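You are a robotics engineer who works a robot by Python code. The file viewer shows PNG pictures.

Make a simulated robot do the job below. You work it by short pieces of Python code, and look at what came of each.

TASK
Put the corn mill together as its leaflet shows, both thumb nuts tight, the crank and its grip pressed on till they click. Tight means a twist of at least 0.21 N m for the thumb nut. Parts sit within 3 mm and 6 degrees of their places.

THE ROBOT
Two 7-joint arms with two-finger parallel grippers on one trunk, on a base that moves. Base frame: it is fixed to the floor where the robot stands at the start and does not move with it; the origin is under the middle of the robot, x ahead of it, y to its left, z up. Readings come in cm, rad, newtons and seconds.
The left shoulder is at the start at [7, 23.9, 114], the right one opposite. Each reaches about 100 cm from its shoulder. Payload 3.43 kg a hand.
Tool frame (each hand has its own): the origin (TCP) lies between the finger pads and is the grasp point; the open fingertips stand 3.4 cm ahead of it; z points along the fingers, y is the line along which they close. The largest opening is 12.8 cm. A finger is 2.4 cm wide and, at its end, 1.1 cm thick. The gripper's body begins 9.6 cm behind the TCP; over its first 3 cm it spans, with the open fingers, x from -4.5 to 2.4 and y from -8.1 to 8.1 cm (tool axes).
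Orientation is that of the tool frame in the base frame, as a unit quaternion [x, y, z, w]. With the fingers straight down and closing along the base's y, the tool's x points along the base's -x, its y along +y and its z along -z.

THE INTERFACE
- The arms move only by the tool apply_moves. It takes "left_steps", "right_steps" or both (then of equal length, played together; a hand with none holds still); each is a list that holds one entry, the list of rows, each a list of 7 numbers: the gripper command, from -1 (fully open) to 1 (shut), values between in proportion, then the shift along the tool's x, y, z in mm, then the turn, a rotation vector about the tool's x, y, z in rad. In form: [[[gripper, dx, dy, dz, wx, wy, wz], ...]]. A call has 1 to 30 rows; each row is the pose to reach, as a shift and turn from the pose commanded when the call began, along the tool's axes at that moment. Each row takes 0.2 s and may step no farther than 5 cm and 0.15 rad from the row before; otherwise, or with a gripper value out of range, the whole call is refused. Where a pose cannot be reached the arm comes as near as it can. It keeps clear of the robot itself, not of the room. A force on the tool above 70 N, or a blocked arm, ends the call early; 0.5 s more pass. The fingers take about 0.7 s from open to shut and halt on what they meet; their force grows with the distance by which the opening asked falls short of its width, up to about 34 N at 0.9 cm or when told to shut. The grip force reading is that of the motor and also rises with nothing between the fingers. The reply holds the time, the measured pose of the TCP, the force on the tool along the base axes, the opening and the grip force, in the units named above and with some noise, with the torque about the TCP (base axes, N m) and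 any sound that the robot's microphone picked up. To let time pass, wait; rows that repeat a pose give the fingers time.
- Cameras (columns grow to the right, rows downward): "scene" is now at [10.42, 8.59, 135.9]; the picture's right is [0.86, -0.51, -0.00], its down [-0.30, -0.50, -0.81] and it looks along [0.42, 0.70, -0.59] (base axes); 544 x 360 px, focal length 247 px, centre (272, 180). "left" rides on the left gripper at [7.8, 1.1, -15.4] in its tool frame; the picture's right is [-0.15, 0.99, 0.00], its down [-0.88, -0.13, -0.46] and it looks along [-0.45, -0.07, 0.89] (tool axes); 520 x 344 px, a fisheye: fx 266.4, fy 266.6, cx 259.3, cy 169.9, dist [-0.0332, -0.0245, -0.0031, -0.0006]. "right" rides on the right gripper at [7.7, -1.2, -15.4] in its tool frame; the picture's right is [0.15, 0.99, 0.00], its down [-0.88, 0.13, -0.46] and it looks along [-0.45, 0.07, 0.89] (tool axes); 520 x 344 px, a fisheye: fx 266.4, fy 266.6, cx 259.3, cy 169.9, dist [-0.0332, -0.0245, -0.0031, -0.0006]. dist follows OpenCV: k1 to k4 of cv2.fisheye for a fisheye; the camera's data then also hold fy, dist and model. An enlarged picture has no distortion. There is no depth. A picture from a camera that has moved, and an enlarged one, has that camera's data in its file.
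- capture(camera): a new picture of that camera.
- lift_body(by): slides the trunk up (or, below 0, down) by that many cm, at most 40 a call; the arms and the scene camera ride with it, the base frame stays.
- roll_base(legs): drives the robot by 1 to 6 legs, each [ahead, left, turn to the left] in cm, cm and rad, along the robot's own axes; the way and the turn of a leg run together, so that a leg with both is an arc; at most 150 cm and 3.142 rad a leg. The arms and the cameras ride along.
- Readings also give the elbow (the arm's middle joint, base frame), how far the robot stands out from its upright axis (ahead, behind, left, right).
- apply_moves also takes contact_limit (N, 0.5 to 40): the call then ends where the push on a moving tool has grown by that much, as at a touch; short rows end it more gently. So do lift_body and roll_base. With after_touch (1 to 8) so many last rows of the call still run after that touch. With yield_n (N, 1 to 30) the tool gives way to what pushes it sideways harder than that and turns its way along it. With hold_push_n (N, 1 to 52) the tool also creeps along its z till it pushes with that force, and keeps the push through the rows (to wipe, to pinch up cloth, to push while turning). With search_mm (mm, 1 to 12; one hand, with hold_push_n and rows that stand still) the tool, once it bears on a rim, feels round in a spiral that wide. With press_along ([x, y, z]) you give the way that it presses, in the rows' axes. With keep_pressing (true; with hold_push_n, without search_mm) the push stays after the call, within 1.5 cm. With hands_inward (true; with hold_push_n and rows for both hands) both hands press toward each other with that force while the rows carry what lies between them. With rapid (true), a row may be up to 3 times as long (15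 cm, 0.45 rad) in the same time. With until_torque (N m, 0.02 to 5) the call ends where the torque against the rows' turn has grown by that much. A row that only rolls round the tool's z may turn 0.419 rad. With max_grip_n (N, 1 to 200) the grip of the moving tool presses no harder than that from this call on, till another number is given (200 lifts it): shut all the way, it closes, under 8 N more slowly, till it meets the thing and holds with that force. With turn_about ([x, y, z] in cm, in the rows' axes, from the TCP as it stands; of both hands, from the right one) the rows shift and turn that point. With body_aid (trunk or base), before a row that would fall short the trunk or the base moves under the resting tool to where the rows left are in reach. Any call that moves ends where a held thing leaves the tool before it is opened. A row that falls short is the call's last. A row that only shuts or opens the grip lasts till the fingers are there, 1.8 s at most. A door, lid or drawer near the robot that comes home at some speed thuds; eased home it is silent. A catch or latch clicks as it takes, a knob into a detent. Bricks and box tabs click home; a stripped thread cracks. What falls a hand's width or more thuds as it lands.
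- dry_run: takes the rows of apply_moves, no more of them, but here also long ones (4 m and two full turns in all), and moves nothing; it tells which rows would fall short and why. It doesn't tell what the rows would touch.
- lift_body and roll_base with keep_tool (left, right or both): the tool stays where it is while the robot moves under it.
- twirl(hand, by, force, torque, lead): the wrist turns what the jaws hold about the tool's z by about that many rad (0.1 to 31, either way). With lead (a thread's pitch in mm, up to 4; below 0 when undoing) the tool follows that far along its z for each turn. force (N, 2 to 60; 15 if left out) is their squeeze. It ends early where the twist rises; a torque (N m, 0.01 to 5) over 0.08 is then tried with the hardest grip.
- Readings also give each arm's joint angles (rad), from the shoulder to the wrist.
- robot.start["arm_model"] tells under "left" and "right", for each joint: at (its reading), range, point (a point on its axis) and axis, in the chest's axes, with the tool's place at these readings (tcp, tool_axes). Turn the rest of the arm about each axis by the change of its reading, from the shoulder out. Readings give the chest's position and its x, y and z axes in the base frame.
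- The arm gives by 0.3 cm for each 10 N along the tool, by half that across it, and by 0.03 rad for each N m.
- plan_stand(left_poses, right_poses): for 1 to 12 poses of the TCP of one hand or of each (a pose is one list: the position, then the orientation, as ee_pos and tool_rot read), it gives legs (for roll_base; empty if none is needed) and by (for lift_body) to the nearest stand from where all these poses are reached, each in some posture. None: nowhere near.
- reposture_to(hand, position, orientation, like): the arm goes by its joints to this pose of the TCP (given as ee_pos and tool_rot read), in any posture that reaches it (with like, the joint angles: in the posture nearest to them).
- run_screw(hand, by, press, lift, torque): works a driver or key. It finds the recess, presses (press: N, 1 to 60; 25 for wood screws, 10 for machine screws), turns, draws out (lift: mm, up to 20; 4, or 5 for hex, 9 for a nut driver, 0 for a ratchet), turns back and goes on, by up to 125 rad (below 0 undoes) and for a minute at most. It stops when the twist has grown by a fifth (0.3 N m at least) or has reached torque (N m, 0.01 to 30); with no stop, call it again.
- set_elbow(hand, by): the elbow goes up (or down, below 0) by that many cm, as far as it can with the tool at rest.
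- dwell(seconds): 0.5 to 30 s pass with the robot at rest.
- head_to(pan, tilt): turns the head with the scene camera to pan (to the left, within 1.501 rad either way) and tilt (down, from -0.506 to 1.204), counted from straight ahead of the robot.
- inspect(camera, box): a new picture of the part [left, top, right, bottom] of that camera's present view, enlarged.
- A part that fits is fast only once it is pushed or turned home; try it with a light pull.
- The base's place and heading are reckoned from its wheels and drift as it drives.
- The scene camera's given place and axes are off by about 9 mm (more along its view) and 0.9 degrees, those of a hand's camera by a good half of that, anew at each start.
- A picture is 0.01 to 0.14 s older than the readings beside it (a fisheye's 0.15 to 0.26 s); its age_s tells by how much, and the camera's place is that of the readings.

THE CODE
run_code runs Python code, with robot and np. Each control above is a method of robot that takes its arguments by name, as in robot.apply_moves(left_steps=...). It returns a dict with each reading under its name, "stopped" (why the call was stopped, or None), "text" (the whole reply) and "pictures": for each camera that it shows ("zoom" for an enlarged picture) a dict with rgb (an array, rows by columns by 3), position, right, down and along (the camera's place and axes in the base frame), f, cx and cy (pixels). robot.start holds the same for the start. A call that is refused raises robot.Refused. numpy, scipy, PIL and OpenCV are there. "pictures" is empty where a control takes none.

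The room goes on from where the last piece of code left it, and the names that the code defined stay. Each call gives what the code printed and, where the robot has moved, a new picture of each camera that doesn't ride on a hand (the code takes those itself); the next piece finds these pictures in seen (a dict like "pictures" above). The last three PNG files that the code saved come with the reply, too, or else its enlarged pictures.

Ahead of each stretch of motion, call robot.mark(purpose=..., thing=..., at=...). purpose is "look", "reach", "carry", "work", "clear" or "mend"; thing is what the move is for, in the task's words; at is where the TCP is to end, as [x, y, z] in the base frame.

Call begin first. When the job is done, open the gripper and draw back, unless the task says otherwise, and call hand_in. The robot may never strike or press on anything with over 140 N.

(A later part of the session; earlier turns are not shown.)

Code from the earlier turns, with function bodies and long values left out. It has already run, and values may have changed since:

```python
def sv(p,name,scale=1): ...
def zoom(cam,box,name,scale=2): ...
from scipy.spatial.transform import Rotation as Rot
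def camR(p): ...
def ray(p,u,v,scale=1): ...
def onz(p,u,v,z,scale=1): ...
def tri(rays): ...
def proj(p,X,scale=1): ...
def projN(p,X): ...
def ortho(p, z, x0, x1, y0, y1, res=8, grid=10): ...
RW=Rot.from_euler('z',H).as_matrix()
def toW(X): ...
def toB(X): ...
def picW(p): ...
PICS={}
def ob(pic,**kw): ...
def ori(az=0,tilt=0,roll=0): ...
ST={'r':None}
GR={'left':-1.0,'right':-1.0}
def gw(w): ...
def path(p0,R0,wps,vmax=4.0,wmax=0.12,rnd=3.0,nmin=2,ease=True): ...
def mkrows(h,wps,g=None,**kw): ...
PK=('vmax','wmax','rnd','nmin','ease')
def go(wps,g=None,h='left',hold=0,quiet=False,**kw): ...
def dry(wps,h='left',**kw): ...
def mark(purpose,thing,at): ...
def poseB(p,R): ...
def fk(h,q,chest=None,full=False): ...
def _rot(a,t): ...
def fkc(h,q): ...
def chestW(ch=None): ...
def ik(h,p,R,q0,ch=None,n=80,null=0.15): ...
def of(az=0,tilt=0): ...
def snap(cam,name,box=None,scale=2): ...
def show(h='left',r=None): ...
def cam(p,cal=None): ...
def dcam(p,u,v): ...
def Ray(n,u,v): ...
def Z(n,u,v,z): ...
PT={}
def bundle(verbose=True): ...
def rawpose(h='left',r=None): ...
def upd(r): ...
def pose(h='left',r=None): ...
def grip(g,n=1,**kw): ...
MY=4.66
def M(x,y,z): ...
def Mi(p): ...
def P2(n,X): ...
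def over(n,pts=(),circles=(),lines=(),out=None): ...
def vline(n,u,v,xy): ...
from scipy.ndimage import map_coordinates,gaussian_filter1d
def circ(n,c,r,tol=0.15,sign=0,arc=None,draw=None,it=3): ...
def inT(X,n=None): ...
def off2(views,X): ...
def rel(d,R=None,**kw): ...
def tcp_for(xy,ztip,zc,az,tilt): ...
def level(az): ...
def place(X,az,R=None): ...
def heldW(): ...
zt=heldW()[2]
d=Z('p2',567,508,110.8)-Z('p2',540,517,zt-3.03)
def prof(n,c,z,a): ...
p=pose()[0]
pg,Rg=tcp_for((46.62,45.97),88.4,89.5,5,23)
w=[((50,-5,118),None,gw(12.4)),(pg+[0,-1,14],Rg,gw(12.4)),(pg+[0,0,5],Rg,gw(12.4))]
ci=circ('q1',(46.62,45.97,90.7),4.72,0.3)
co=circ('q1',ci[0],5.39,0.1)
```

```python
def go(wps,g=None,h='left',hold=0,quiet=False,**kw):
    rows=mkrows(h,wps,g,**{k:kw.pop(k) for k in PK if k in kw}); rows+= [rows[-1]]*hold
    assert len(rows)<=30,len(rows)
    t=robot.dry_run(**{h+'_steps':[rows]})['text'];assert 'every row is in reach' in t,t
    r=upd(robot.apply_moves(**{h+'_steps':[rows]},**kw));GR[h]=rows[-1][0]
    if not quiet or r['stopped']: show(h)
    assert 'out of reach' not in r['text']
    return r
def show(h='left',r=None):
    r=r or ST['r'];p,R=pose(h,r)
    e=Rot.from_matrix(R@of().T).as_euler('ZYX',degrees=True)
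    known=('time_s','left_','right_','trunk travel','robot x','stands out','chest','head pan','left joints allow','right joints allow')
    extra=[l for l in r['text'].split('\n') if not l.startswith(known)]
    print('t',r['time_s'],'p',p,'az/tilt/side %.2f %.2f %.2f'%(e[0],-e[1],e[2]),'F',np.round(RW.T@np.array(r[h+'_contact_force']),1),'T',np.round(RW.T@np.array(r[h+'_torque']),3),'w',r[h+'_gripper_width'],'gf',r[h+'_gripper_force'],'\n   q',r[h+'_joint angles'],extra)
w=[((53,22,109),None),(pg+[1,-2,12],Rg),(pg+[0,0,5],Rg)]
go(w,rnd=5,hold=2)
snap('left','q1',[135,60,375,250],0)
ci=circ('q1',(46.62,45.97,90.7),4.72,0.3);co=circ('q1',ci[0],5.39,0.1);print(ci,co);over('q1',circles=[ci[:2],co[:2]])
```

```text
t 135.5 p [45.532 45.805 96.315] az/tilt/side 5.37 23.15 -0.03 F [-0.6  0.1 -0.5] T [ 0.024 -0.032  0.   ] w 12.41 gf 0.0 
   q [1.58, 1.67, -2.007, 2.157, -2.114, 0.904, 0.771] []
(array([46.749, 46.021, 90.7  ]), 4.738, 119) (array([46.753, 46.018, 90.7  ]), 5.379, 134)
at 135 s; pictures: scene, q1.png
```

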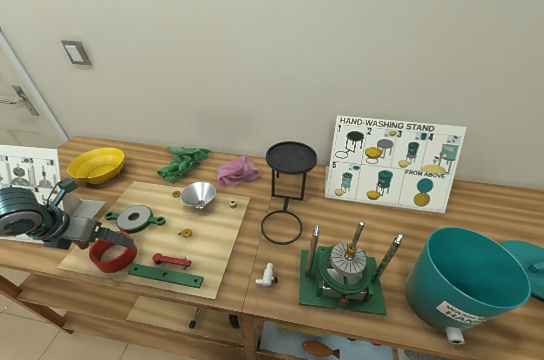

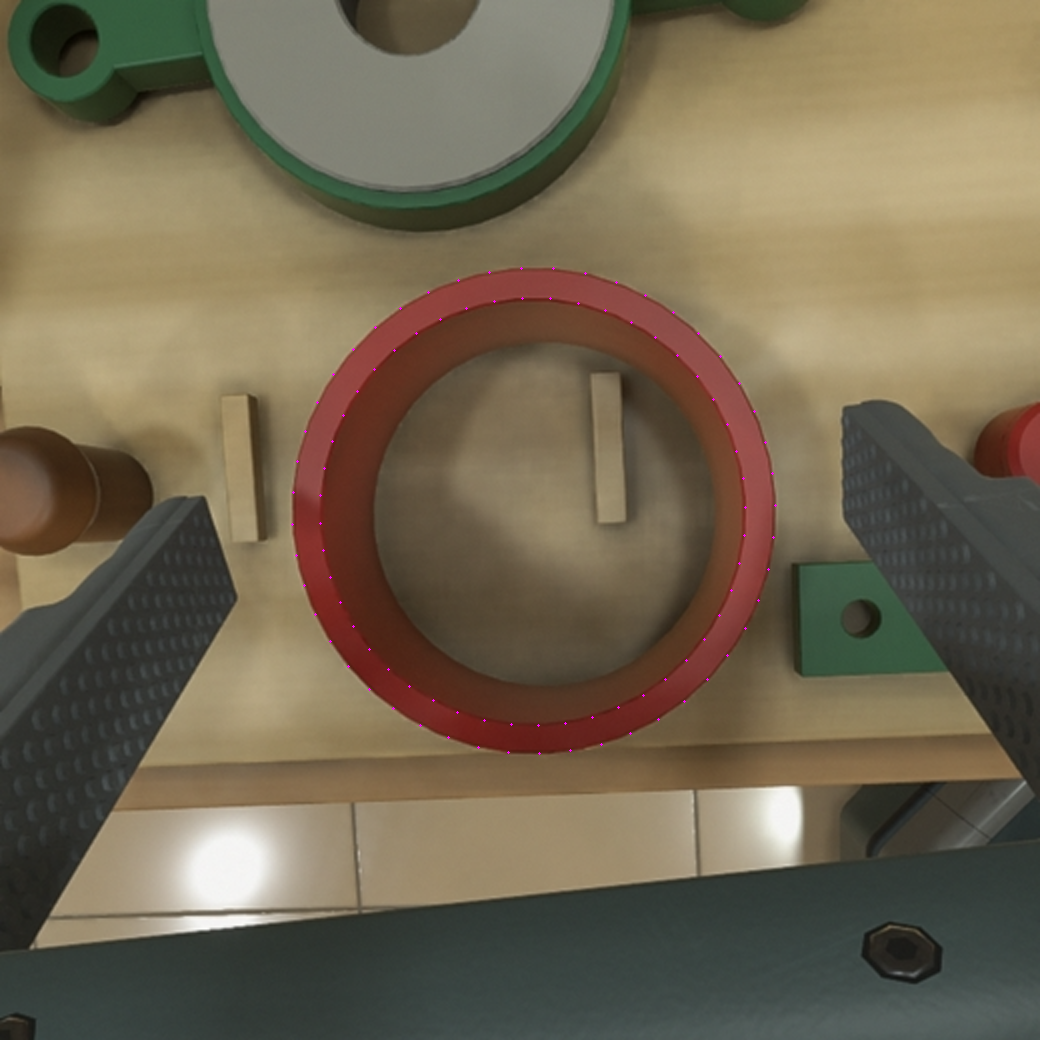

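```python
pg,Rg=tcp_for((46.7,46.0),88.4,89.5,5,23)
go([(pg+[0,0,3.5],Rg),(pg,Rg)],vmax=1.5,hold=1,quiet=True)
grip(1,max_grip_n=25)
snap('left','r1',[135,60,375,250],0)
ci=circ('r1',ci[0],4.73,0.3);print(ci,inT(ci[0]));over('r1',circles=[ci[:2]])
assert ci[2]>90 and 10.3<ST['r']['left_gripper_width']<11
HELD=dict(c=inT(ci[0]),up=pose()[1].T@np.array([0,0,1.]))
pt,Rt=place((52.45,-18.9,110.8+5.1+0.5),4.66)
p=pose()[0]
w=[(p+[0,0,9],None),((58,20,114),level(5)),((55,-3,119.5),Rt),(pt+[0,0,2.5],Rt),(pt,Rt)]
mark('carry','casing',pt-[0,0,19])
go(w,rnd=5,hold=2)
snap('left','r2',[135,60,375,250]);snap('right','r3',[205,60,345,200]);
```

```text
t 138.1 p [45.742 45.962 91.817] az/tilt/side 4.91 22.96 -0.13 F [-0.6 -0.5 -0.6] T [-0.06 -0.02 -0.02] w 10.75 gf 24.3 
   q [1.501, 1.607, -2.072, 2.089, -2.215, 0.782, 0.85] []
(array([46.675, 46.073, 90.7  ]), 4.774, 108) [ 0.429 -0.034  1.395]
t 144.1 p [ 51.35  -18.783 117.394] az/tilt/side 4.67 23.11 -0.13 F [-0.7  0.5 -3.4] T [ 0.004  0.028 -0.01 ] w 10.76 gf 21.1 
   q [1.864, 0.031, -1.641, 1.97, -1.691, 1.573, 2.019] []
at 144 s; pictures: scene, r1.png, r2.png, r3.png
```

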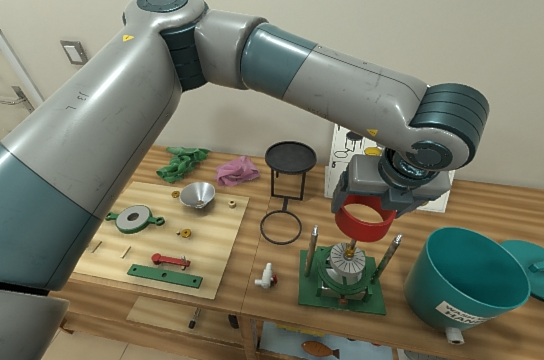

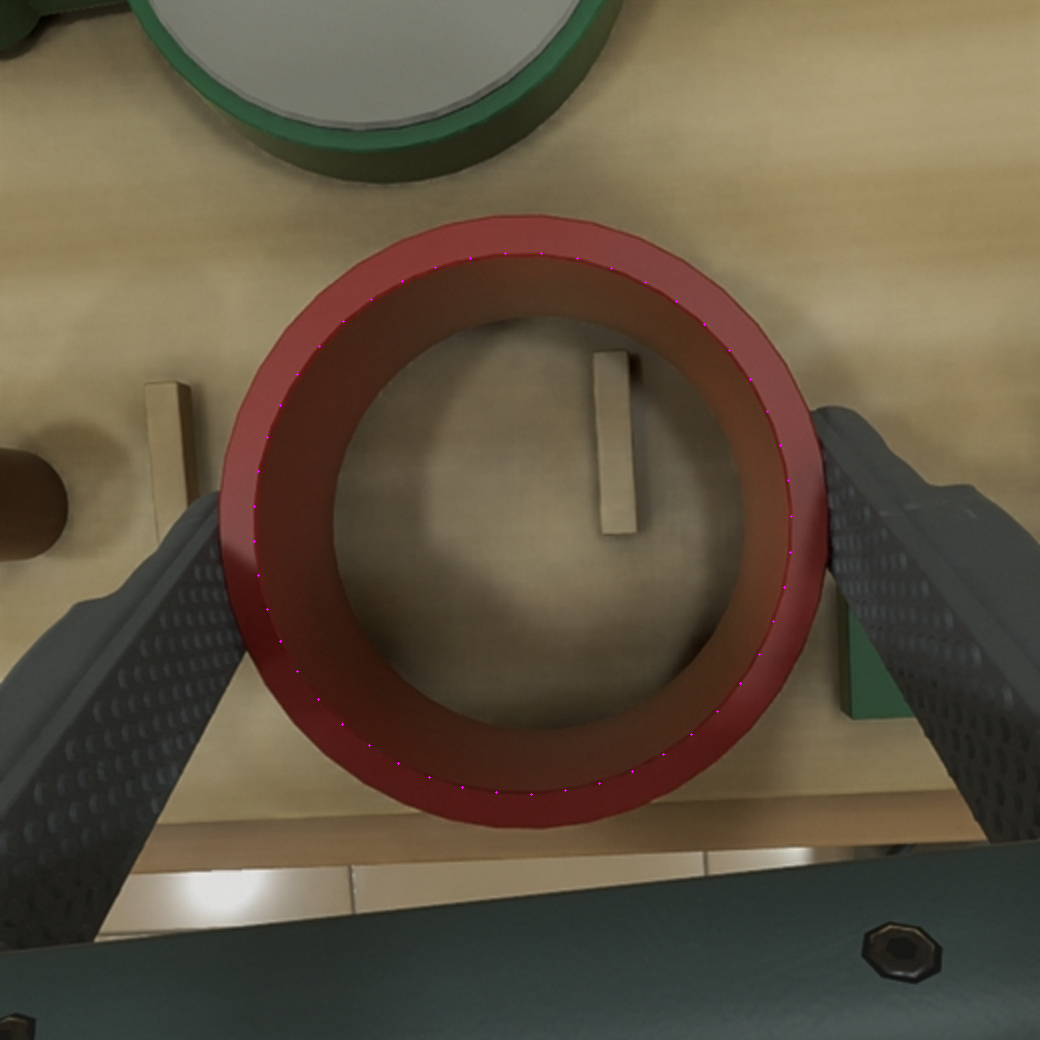

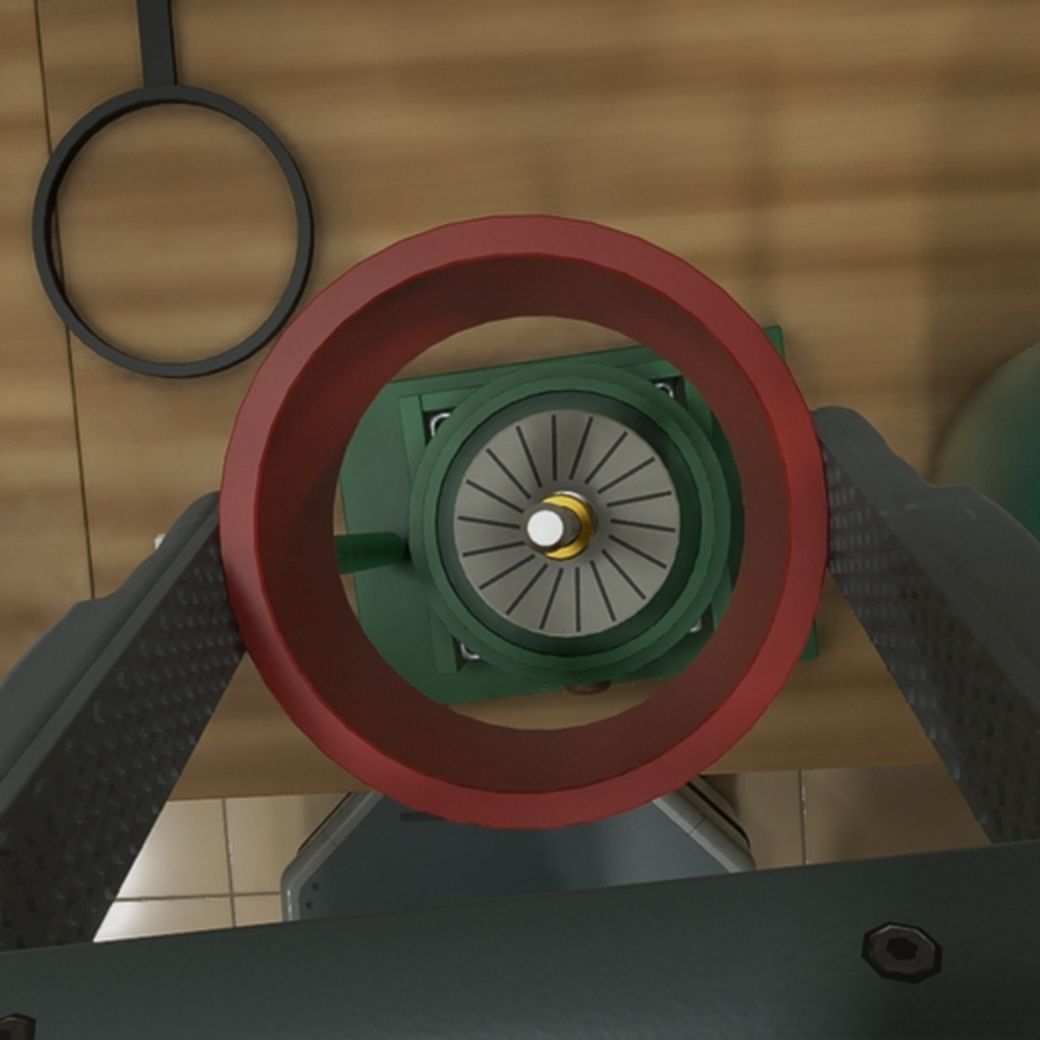

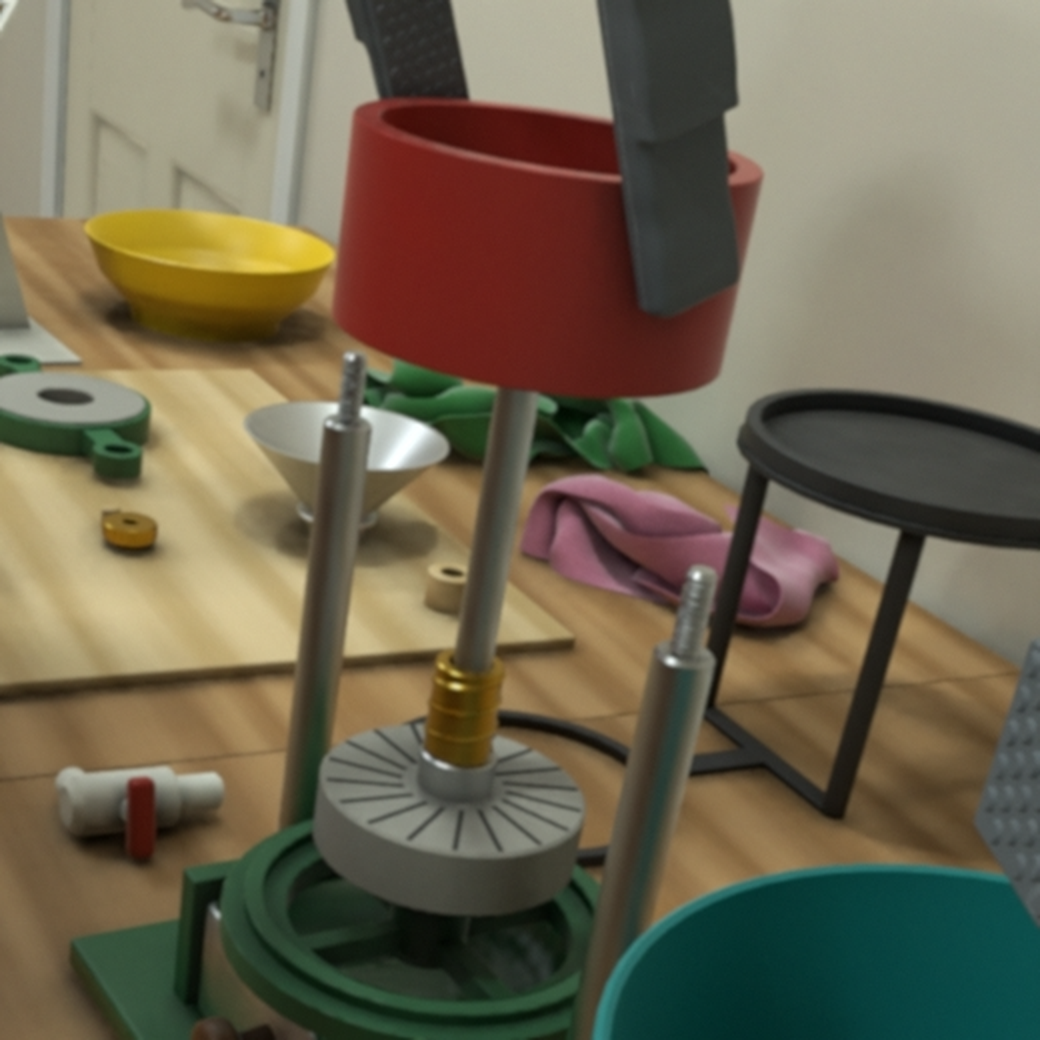

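```python
zt=heldW()[2];bot=circ('r2',heldW()-[0,0,5.1],4.75,0.15);lip=circ('r2',(52.4,-18.9,92.8),5.5,0.25);bu=circ('r2',(52.4,-18.9,97.1),4.2,0.3)
print(heldW(),bot,lip,bu,Z('r2',545,528,110.8))
d=bu[0]-bot[0];d[2]=0;print(d)
p=pose()[0]
go([(p+d+[0,0,-3],None),(p+d+[0,0,103.3-zt],None)],vmax=1.6,rnd=0,quiet=True)
rel((0,0,98.7-heldW()[2]),vmax=0.45,ease=False,contact_limit=4,hold=1)
snap('left','r4',[135,60,375,250],0);snap('right','r5',[215,140,305,230])
bot=circ('r4',heldW()-[0,0,5.1],4.75,0.15);top=circ('r4',heldW(),4.77,0.1);bu=circ('r4',(52.35,-18.95,97.1),4.2,0.3);print(heldW(),top,bot,bu)
over('r4',circles=[top[:2],bu[:2]])
```

```text
[ 52.287 -18.676 116.28 ] (array([ 52.321, -18.68 , 111.18 ]), 4.708, 136) (array([ 52.3  , -18.832,  92.8  ]), 5.525, 141) (array([ 52.321, -18.915,  97.1  ]), 4.197, 140) [ 52.252 -18.86  110.8  ]
[-0.    -0.235  0.   ]
t 149.2 p [ 51.43  -19.056  99.874] az/tilt/side 4.75 23.14 -0.09 F [-0.7  1.  -4.1] T [ 0.012  0.034 -0.01 ] w 10.76 gf 20.6 
   q [1.607, -0.024, -1.89, 1.948, -2.016, 1.463, 2.138] []
[ 52.367 -18.947  98.76 ] (array([ 52.375, -18.946,  98.76 ]), 4.776, 131) (array([ 52.428, -18.717,  93.66 ]), 4.826, 121) (array([ 52.427, -18.966,  97.1  ]), 4.089, 101)
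at 149 s; pictures: scene, r5.png, r4.png
```

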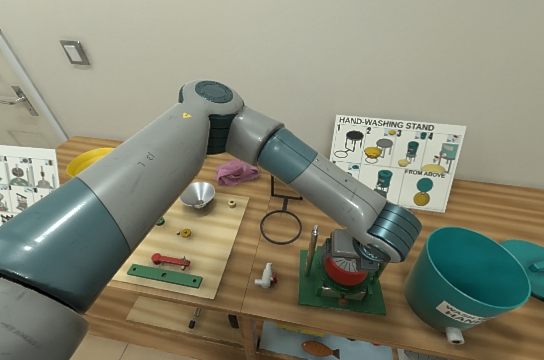

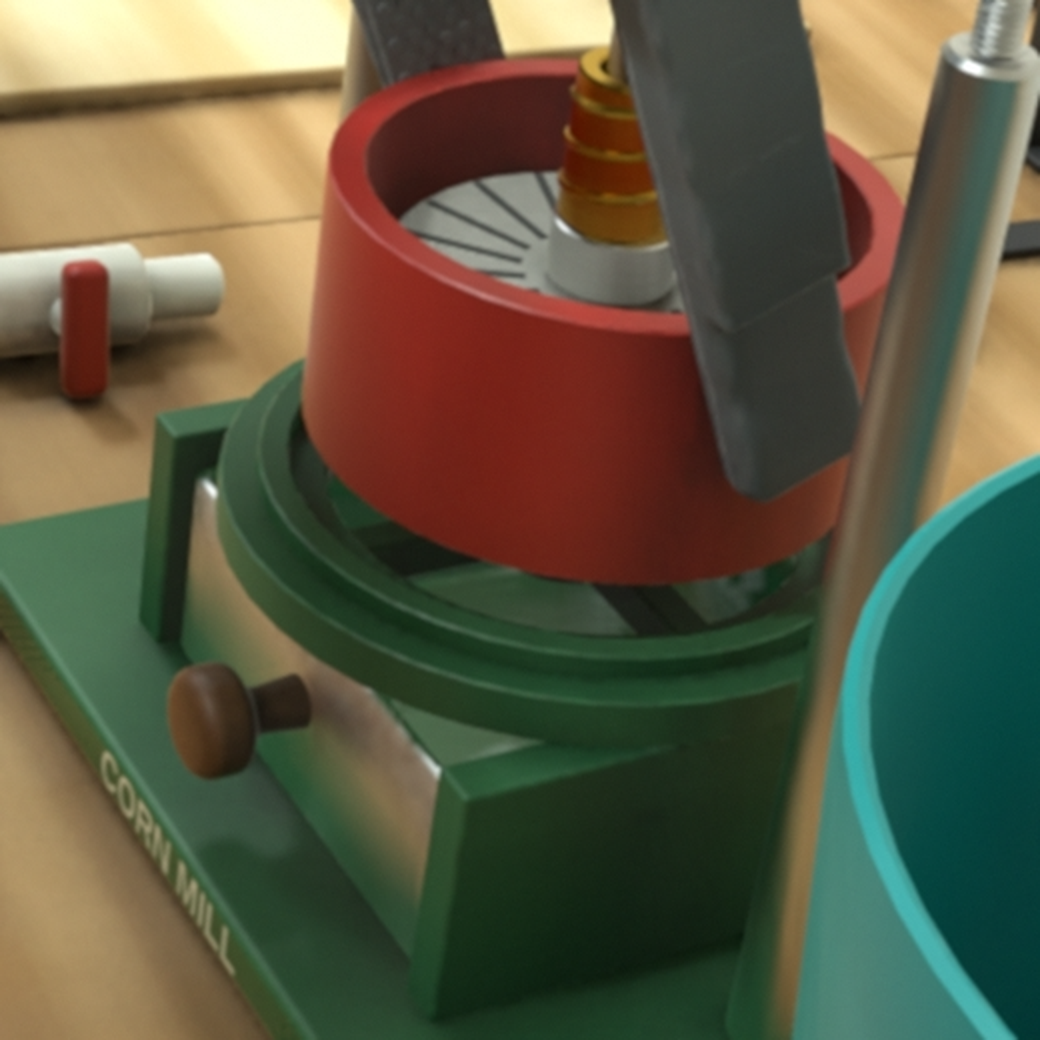

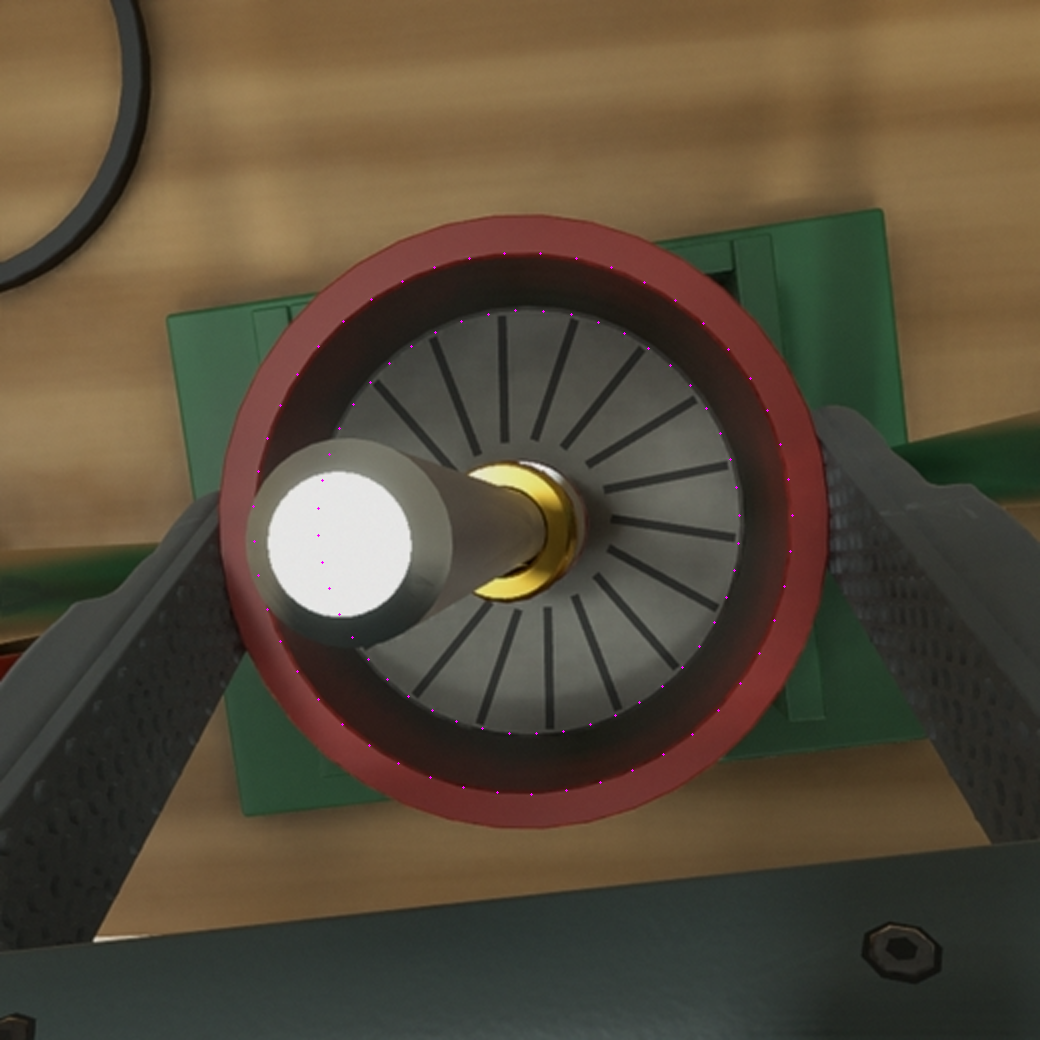

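```python
print('plate centre',(Z('r4',882,208,86.12)+Z('r4',243,817,86.12))/2)
rel((0.02,0.0,-2.0),vmax=0.2,ease=False,contact_limit=5)
print(heldW())
snap('right','r6',[215,140,305,230]);snap('scene','r7',[310,245,390,300]);
```

```text
plate centre [ 52.406 -18.897  86.12 ]
t 151.8 p [ 51.392 -19.191  98.413] az/tilt/side 4.53 23.17 -0.14 F [-0.   0.5 -3.2] T [ 0.042  0.044 -0.01 ] w 10.76 gf 20.9 
   q [1.592, -0.03, -1.915, 1.936, -2.037, 1.443, 2.142] ["stopped in row 10 (left hand): the force on the tool changed by as much as was asked; the commanded pose now lies on the row's line, as far along as the tool got"]
[ 52.33  -19.086  97.299]
at 152 s; pictures: scene, r6.png, r7.png
```

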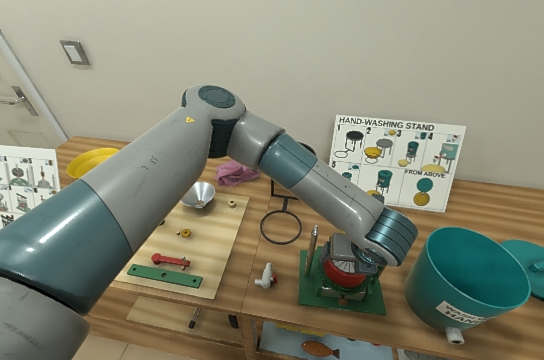

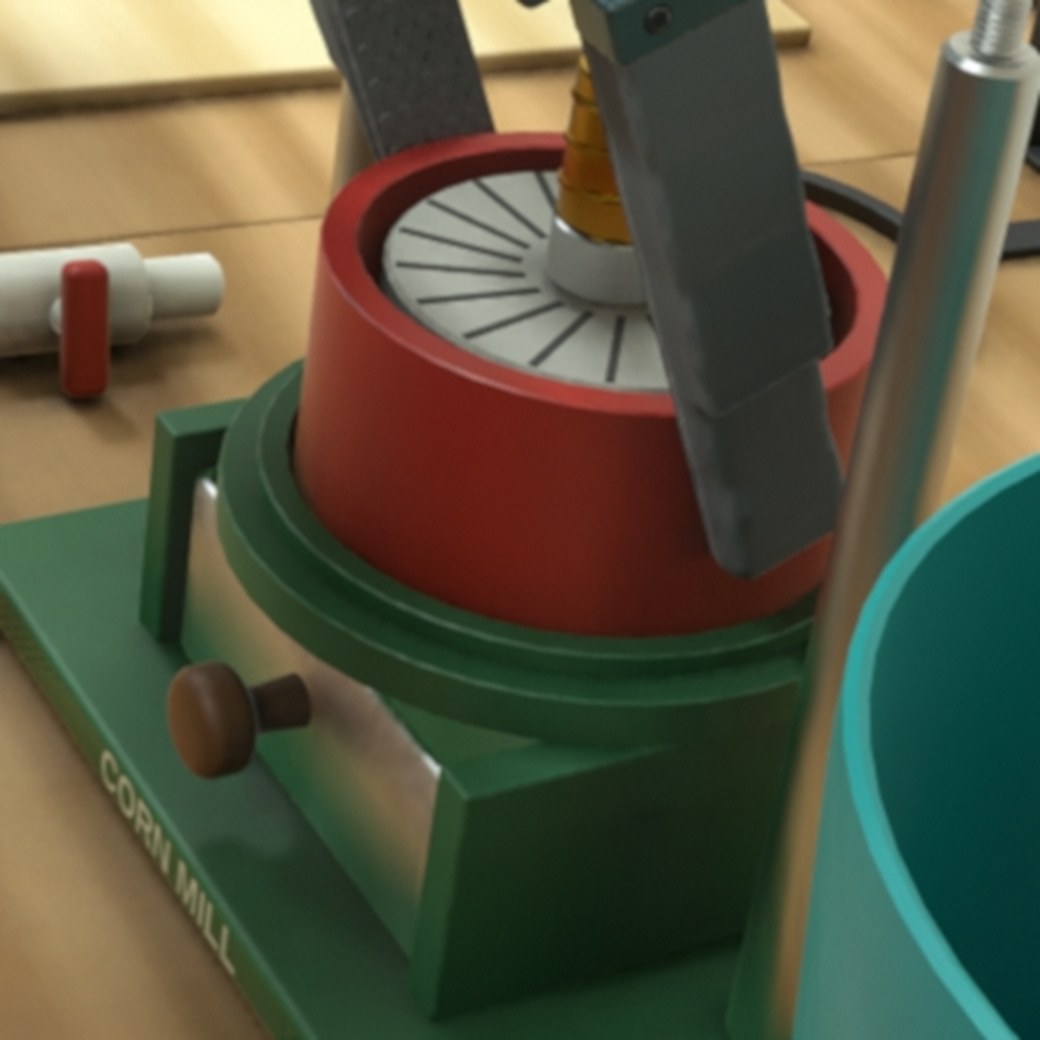

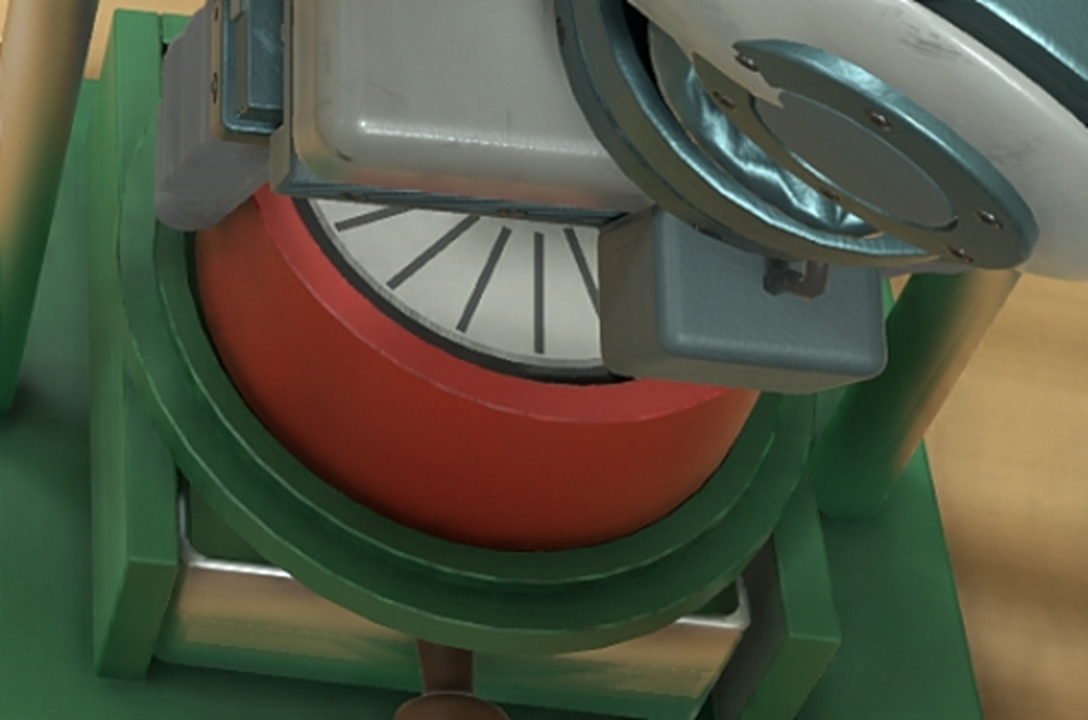

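```python
p=pose()[0]
mark('clear','casing',p+[0,0,17.5])
grip(gw(11.6))
pg,Rg=tcp_for((59.85,48.67),86.35,86.95,-55,20)
go([(p+[-0.3,0.1,17.5],None)],vmax=3,quiet=True)
mark('reach','upper stone',pg)
w=[((55,-3,118),of(-10,22),gw(12.6)),((59,25,112),of(-35,20),gw(12.6)),(pg+[0,-2,13],Rg,gw(12.6)),(pg+[0,0,4.5],Rg,gw(12.6))]
go(w,rnd=5,hold=2);print(toW(ST['r']['left_elbow']))
snap('left','s1',[115,20,395,260],0)
ci=circ('s1',(59.85,48.67,87.76),1.78,0.35);eL=circ('s1',PT['earL'],0.945,0.3);eR=circ('s1',PT['earR'],0.945,0.3);print(ci,eL,eR);over('s1',circles=[ci[:2],eL[:2],eR[:2]])
snap('scene','s2',[300,212,410,300]);
```

```text
t 152.3 p [ 51.387 -19.146  98.495] az/tilt/side 4.77 23.05 -0.14 F [ 1.1  0.7 -1.1] T [ 0.004 -0.022  0.01 ] w 11.54 gf 0.1 
   q [1.592, -0.028, -1.915, 1.937, -2.037, 1.445, 2.142] []
t 160.2 p [59.137 49.313 94.211] az/tilt/side -54.72 19.94 -0.18 F [ 0.1 -1.1  0.5] T [-0.01 -0.02 -0.02] w 12.58 gf 0.1 
   q [1.41, 1.306, -1.789, 1.4, -1.232, 0.988, -1.009] []
[ 22.886  55.721 128.71 ]
(array([59.965, 48.487, 87.76 ]), 1.774, 143) (array([59.247, 57.416, 87.371]), 0.919, 132) (array([60.686, 39.534, 87.382]), 0.942, 143)
at 160 s; pictures: scene, s1.png, s2.png
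```

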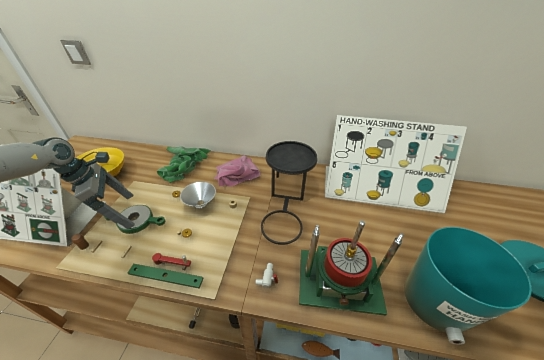

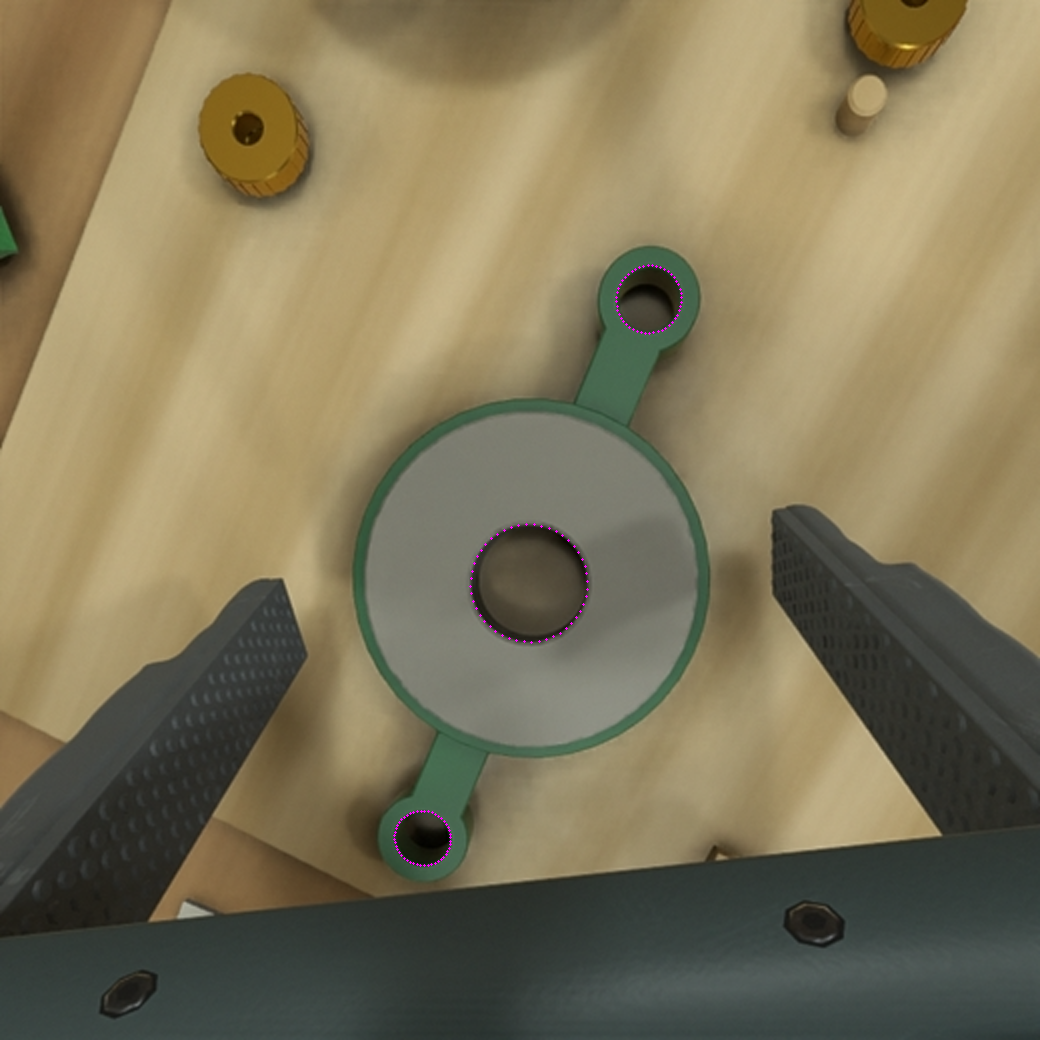

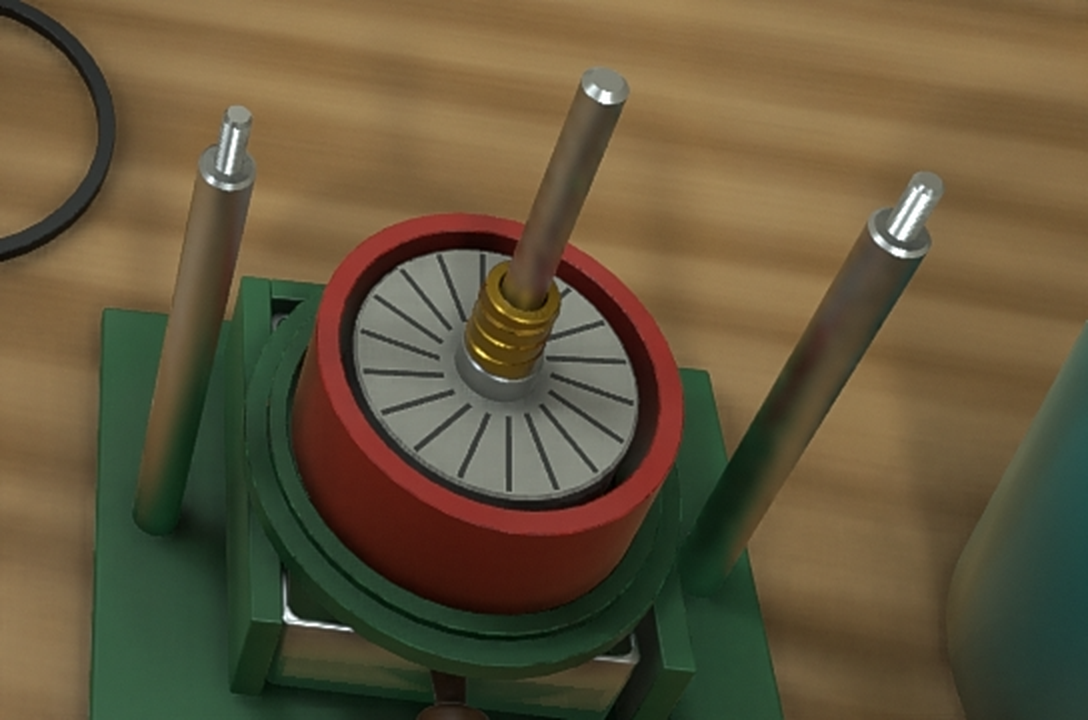

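```python
pg,Rg=tcp_for((59.93,48.53),86.45,86.95,-55,20)
go([(pg+[0,0,3],Rg),(pg,Rg)],vmax=0.5,contact_limit=5)
grip(1,max_grip_n=200)
snap('left','t1',[115,20,395,260],0)
ci=circ('t1',ci[0],1.78,0.3);eR=circ('t1',eR[0],0.945,0.3);print(ci,eR,inT(ci[0]));over('t1',circles=[ci[:2],eR[:2]])
assert ci[2]>90 and eR[2]>90 and 10.5<ST['r']['left_gripper_width']<11.2
HELD=dict(c=inT(ci[0]),up=pose()[1].T@np.array([0,0,1.]),e=inT(eR[0]))
v=level(-55)@(HELD['c']-HELD['e']);yaw=np.degrees(np.arctan2(-v[0],v[1]));AZ=-55+MY-yaw;print(yaw,AZ)
pt,Rt=place((52.5,-18.85,110.8+2.16+0.7),AZ)
p=pose()[0]
w=[(p+[0,-0.5,10],None),((58,18,114),Rt),((54,-3,118.5),Rt),(pt+[0,0,2.5],Rt),(pt,Rt)]
mark('carry','upper stone',pt-[0,0,14.2])
go(w,rnd=5,hold=2,vmax=3.5)
snap('left','t2',[115,20,395,260]);snap('right','t3',[205,60,345,200]);
```

```text
t 163.2 p [59.314 49.536 89.718] az/tilt/side -55.26 20.06 0.33 F [ 0.6  0.7 -0.2] T [0.002 0.014 0.01 ] w 12.58 gf 0.0 
   q [1.314, 1.26, -1.789, 1.335, -1.196, 0.902, -1.077] []
t 164.1 p [59.301 49.534 89.709] az/tilt/side -55.29 19.97 0.24 F [-1.7 -1.5 -0.6] T [ 0.202 -0.186  0.02 ] w 10.87 gf 34.0 
   q [1.316, 1.26, -1.789, 1.333, -1.197, 0.904, -1.077] []
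(array([59.793, 48.868, 87.76 ]), 1.776, 144) (array([60.697, 39.689, 87.382]), 1.218, 51) [ 0.112 -0.016  2.114]
Traceback (most recent call last):
  File "code59", line 7, in <module>
    assert ci[2]>90 and eR[2]>90 and 10.5<ST['r']['left_gripper_width']<11.2
           ^^^^^^^^^^^^^^^^^^^^^^^^^^^^^^^^^^^^^^^^^^^^^^^^^^^^^^^^^^^^^^^^^
AssertionError
at 164 s; pictures: scene, t1.png
```

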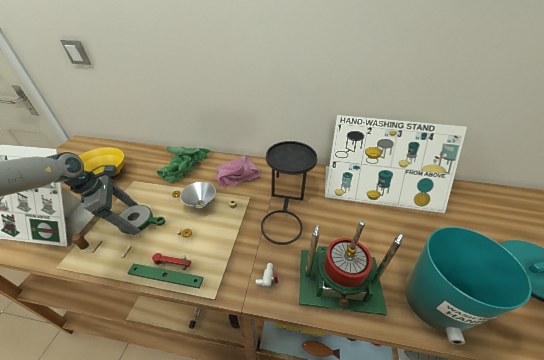

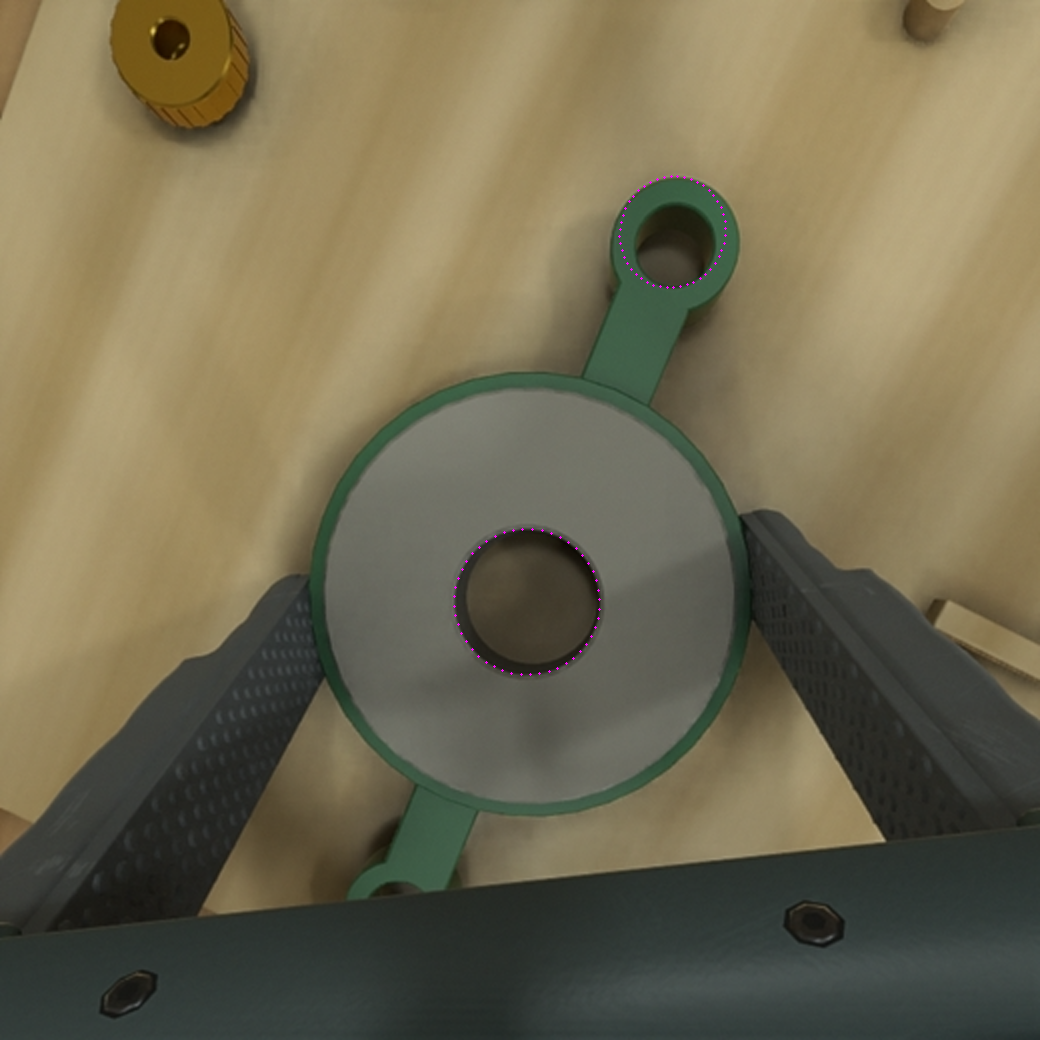

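```python
eR=circ('t1',Z('t1',675,246,87.38),0.945,0.1);print(eR,np.linalg.norm((eR[0]-ci[0])[:2]))
HELD=dict(c=inT(ci[0]),up=pose()[1].T@np.array([0,0,1.]),e=inT(eR[0]))
v=level(-55)@(HELD['c']-HELD['e']);yaw=np.degrees(np.arctan2(-v[0],v[1]));AZ=-55+MY-yaw;print(yaw,AZ)
pt,Rt=place((52.5,-18.85,110.8+2.16+0.7),AZ)
p=pose()[0]
w=[(p+[0,-0.5,10],None),((58,18,114),Rt),((54,0,118.5),Rt),(pt+[0,0,2.5],Rt),(pt,Rt)]
mark('carry','upper stone',pt-[0,0,14.2])
go(w,rnd=5,hold=2,vmax=3.7)
snap('left','t2',[115,20,395,260]);snap('right','t3',[205,60,345,200]);
```

```text
(array([60.515, 39.914, 87.38 ]), 0.946, 141) 8.983012808473948
4.813593334774696 -55.1535933347747
t 170.4 p [ 52.442 -18.383 115.592] az/tilt/side -55.21 19.86 0.17 F [-0.1 -0.5 -7.1] T [0.04 0.03 0.01] w 10.87 gf 34.4 
   q [1.822, 0.236, -1.674, 2.005, -1.63, 1.192, 0.846] []
at 170 s; pictures: scene, t2.png, t3.png
```

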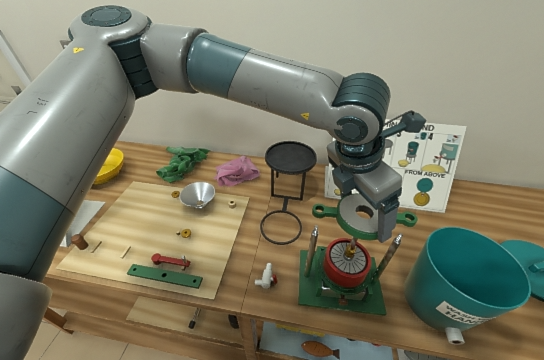

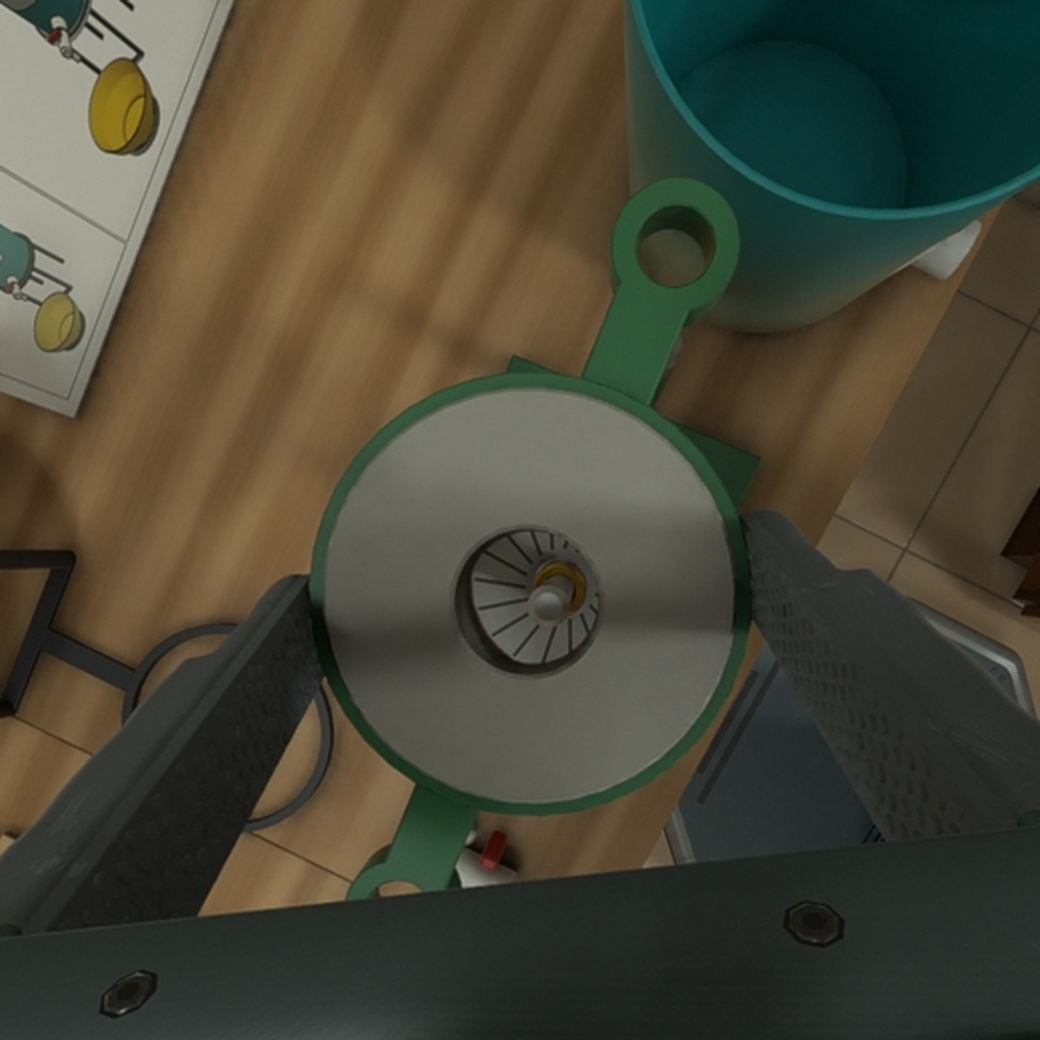

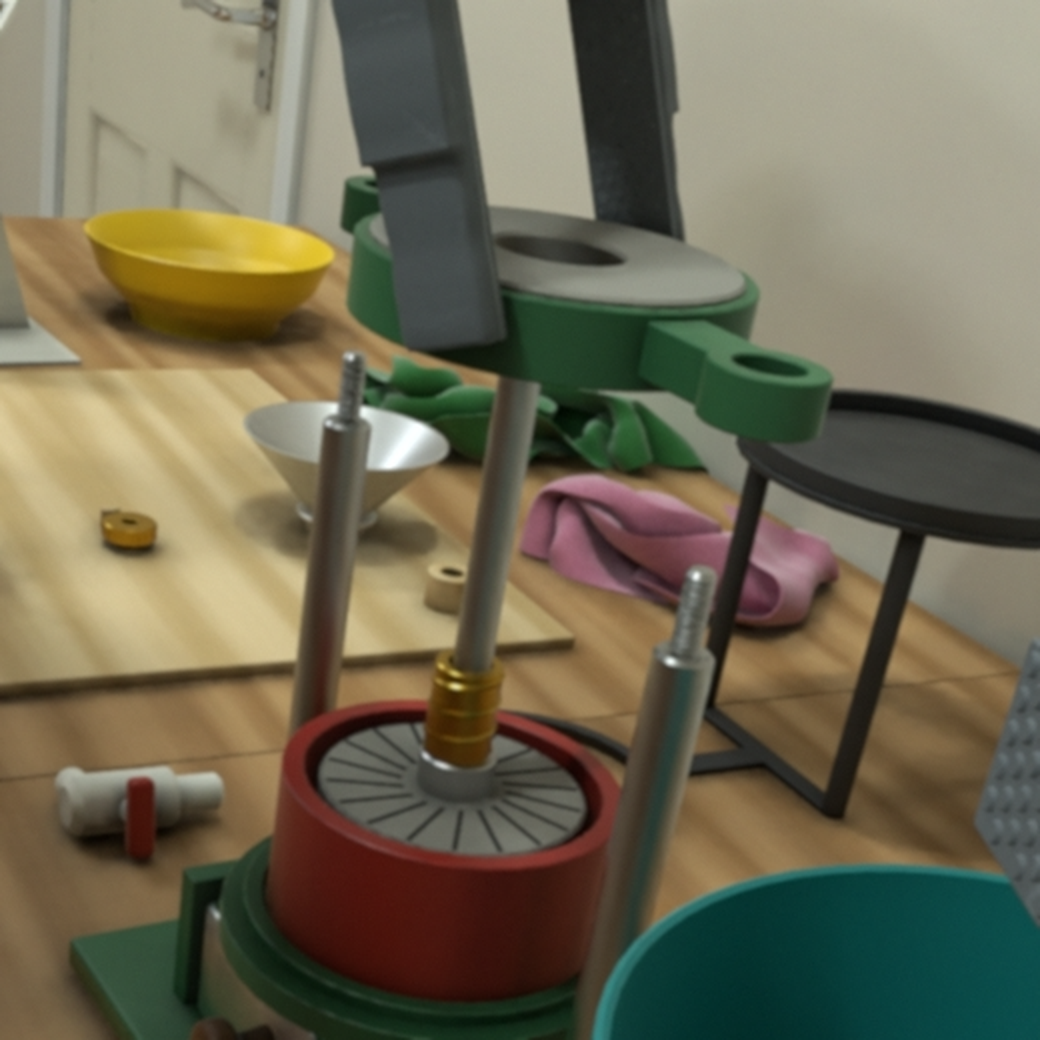

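```python
s=Z('t2',548,604,110.8);a,b=Z('t2',513,355,86.12),Z('t2',760,459,86.12);print(heldW(),s,'plate edge yaw',np.degrees(np.arctan2(*(a-b)[[1,0]])))
d=s-heldW();d[2]=0;p=pose()[0]
go([(p+d+[0,0,-1.5],None),(p+d+[0,0,108.45-heldW()[2]],None)],vmax=0.45,ease=False,rnd=0.5,contact_limit=4,hold=1)
print(heldW())
snap('left','t4',[215,30,345,190]);snap('right','t5',[235,100,325,170]);snap('scene','t6',[300,205,410,265]);
```

```text
[ 52.93  -19.046 113.641] [ 52.467 -19.034 110.8  ] plate edge yaw 4.536536874299858
t 173.4 p [ 51.902 -18.192 110.403] az/tilt/side -55.38 19.86 0.23 F [ 0.  -0.2 -7.5] T [0.036 0.002 0.02 ] w 10.87 gf 34.3 
   q [1.742, 0.227, -1.731, 2.035, -1.754, 1.162, 0.902] []
[ 52.39  -18.856 108.452]
at 173 s; pictures: scene, t4.png, t5.png, t6.png
```

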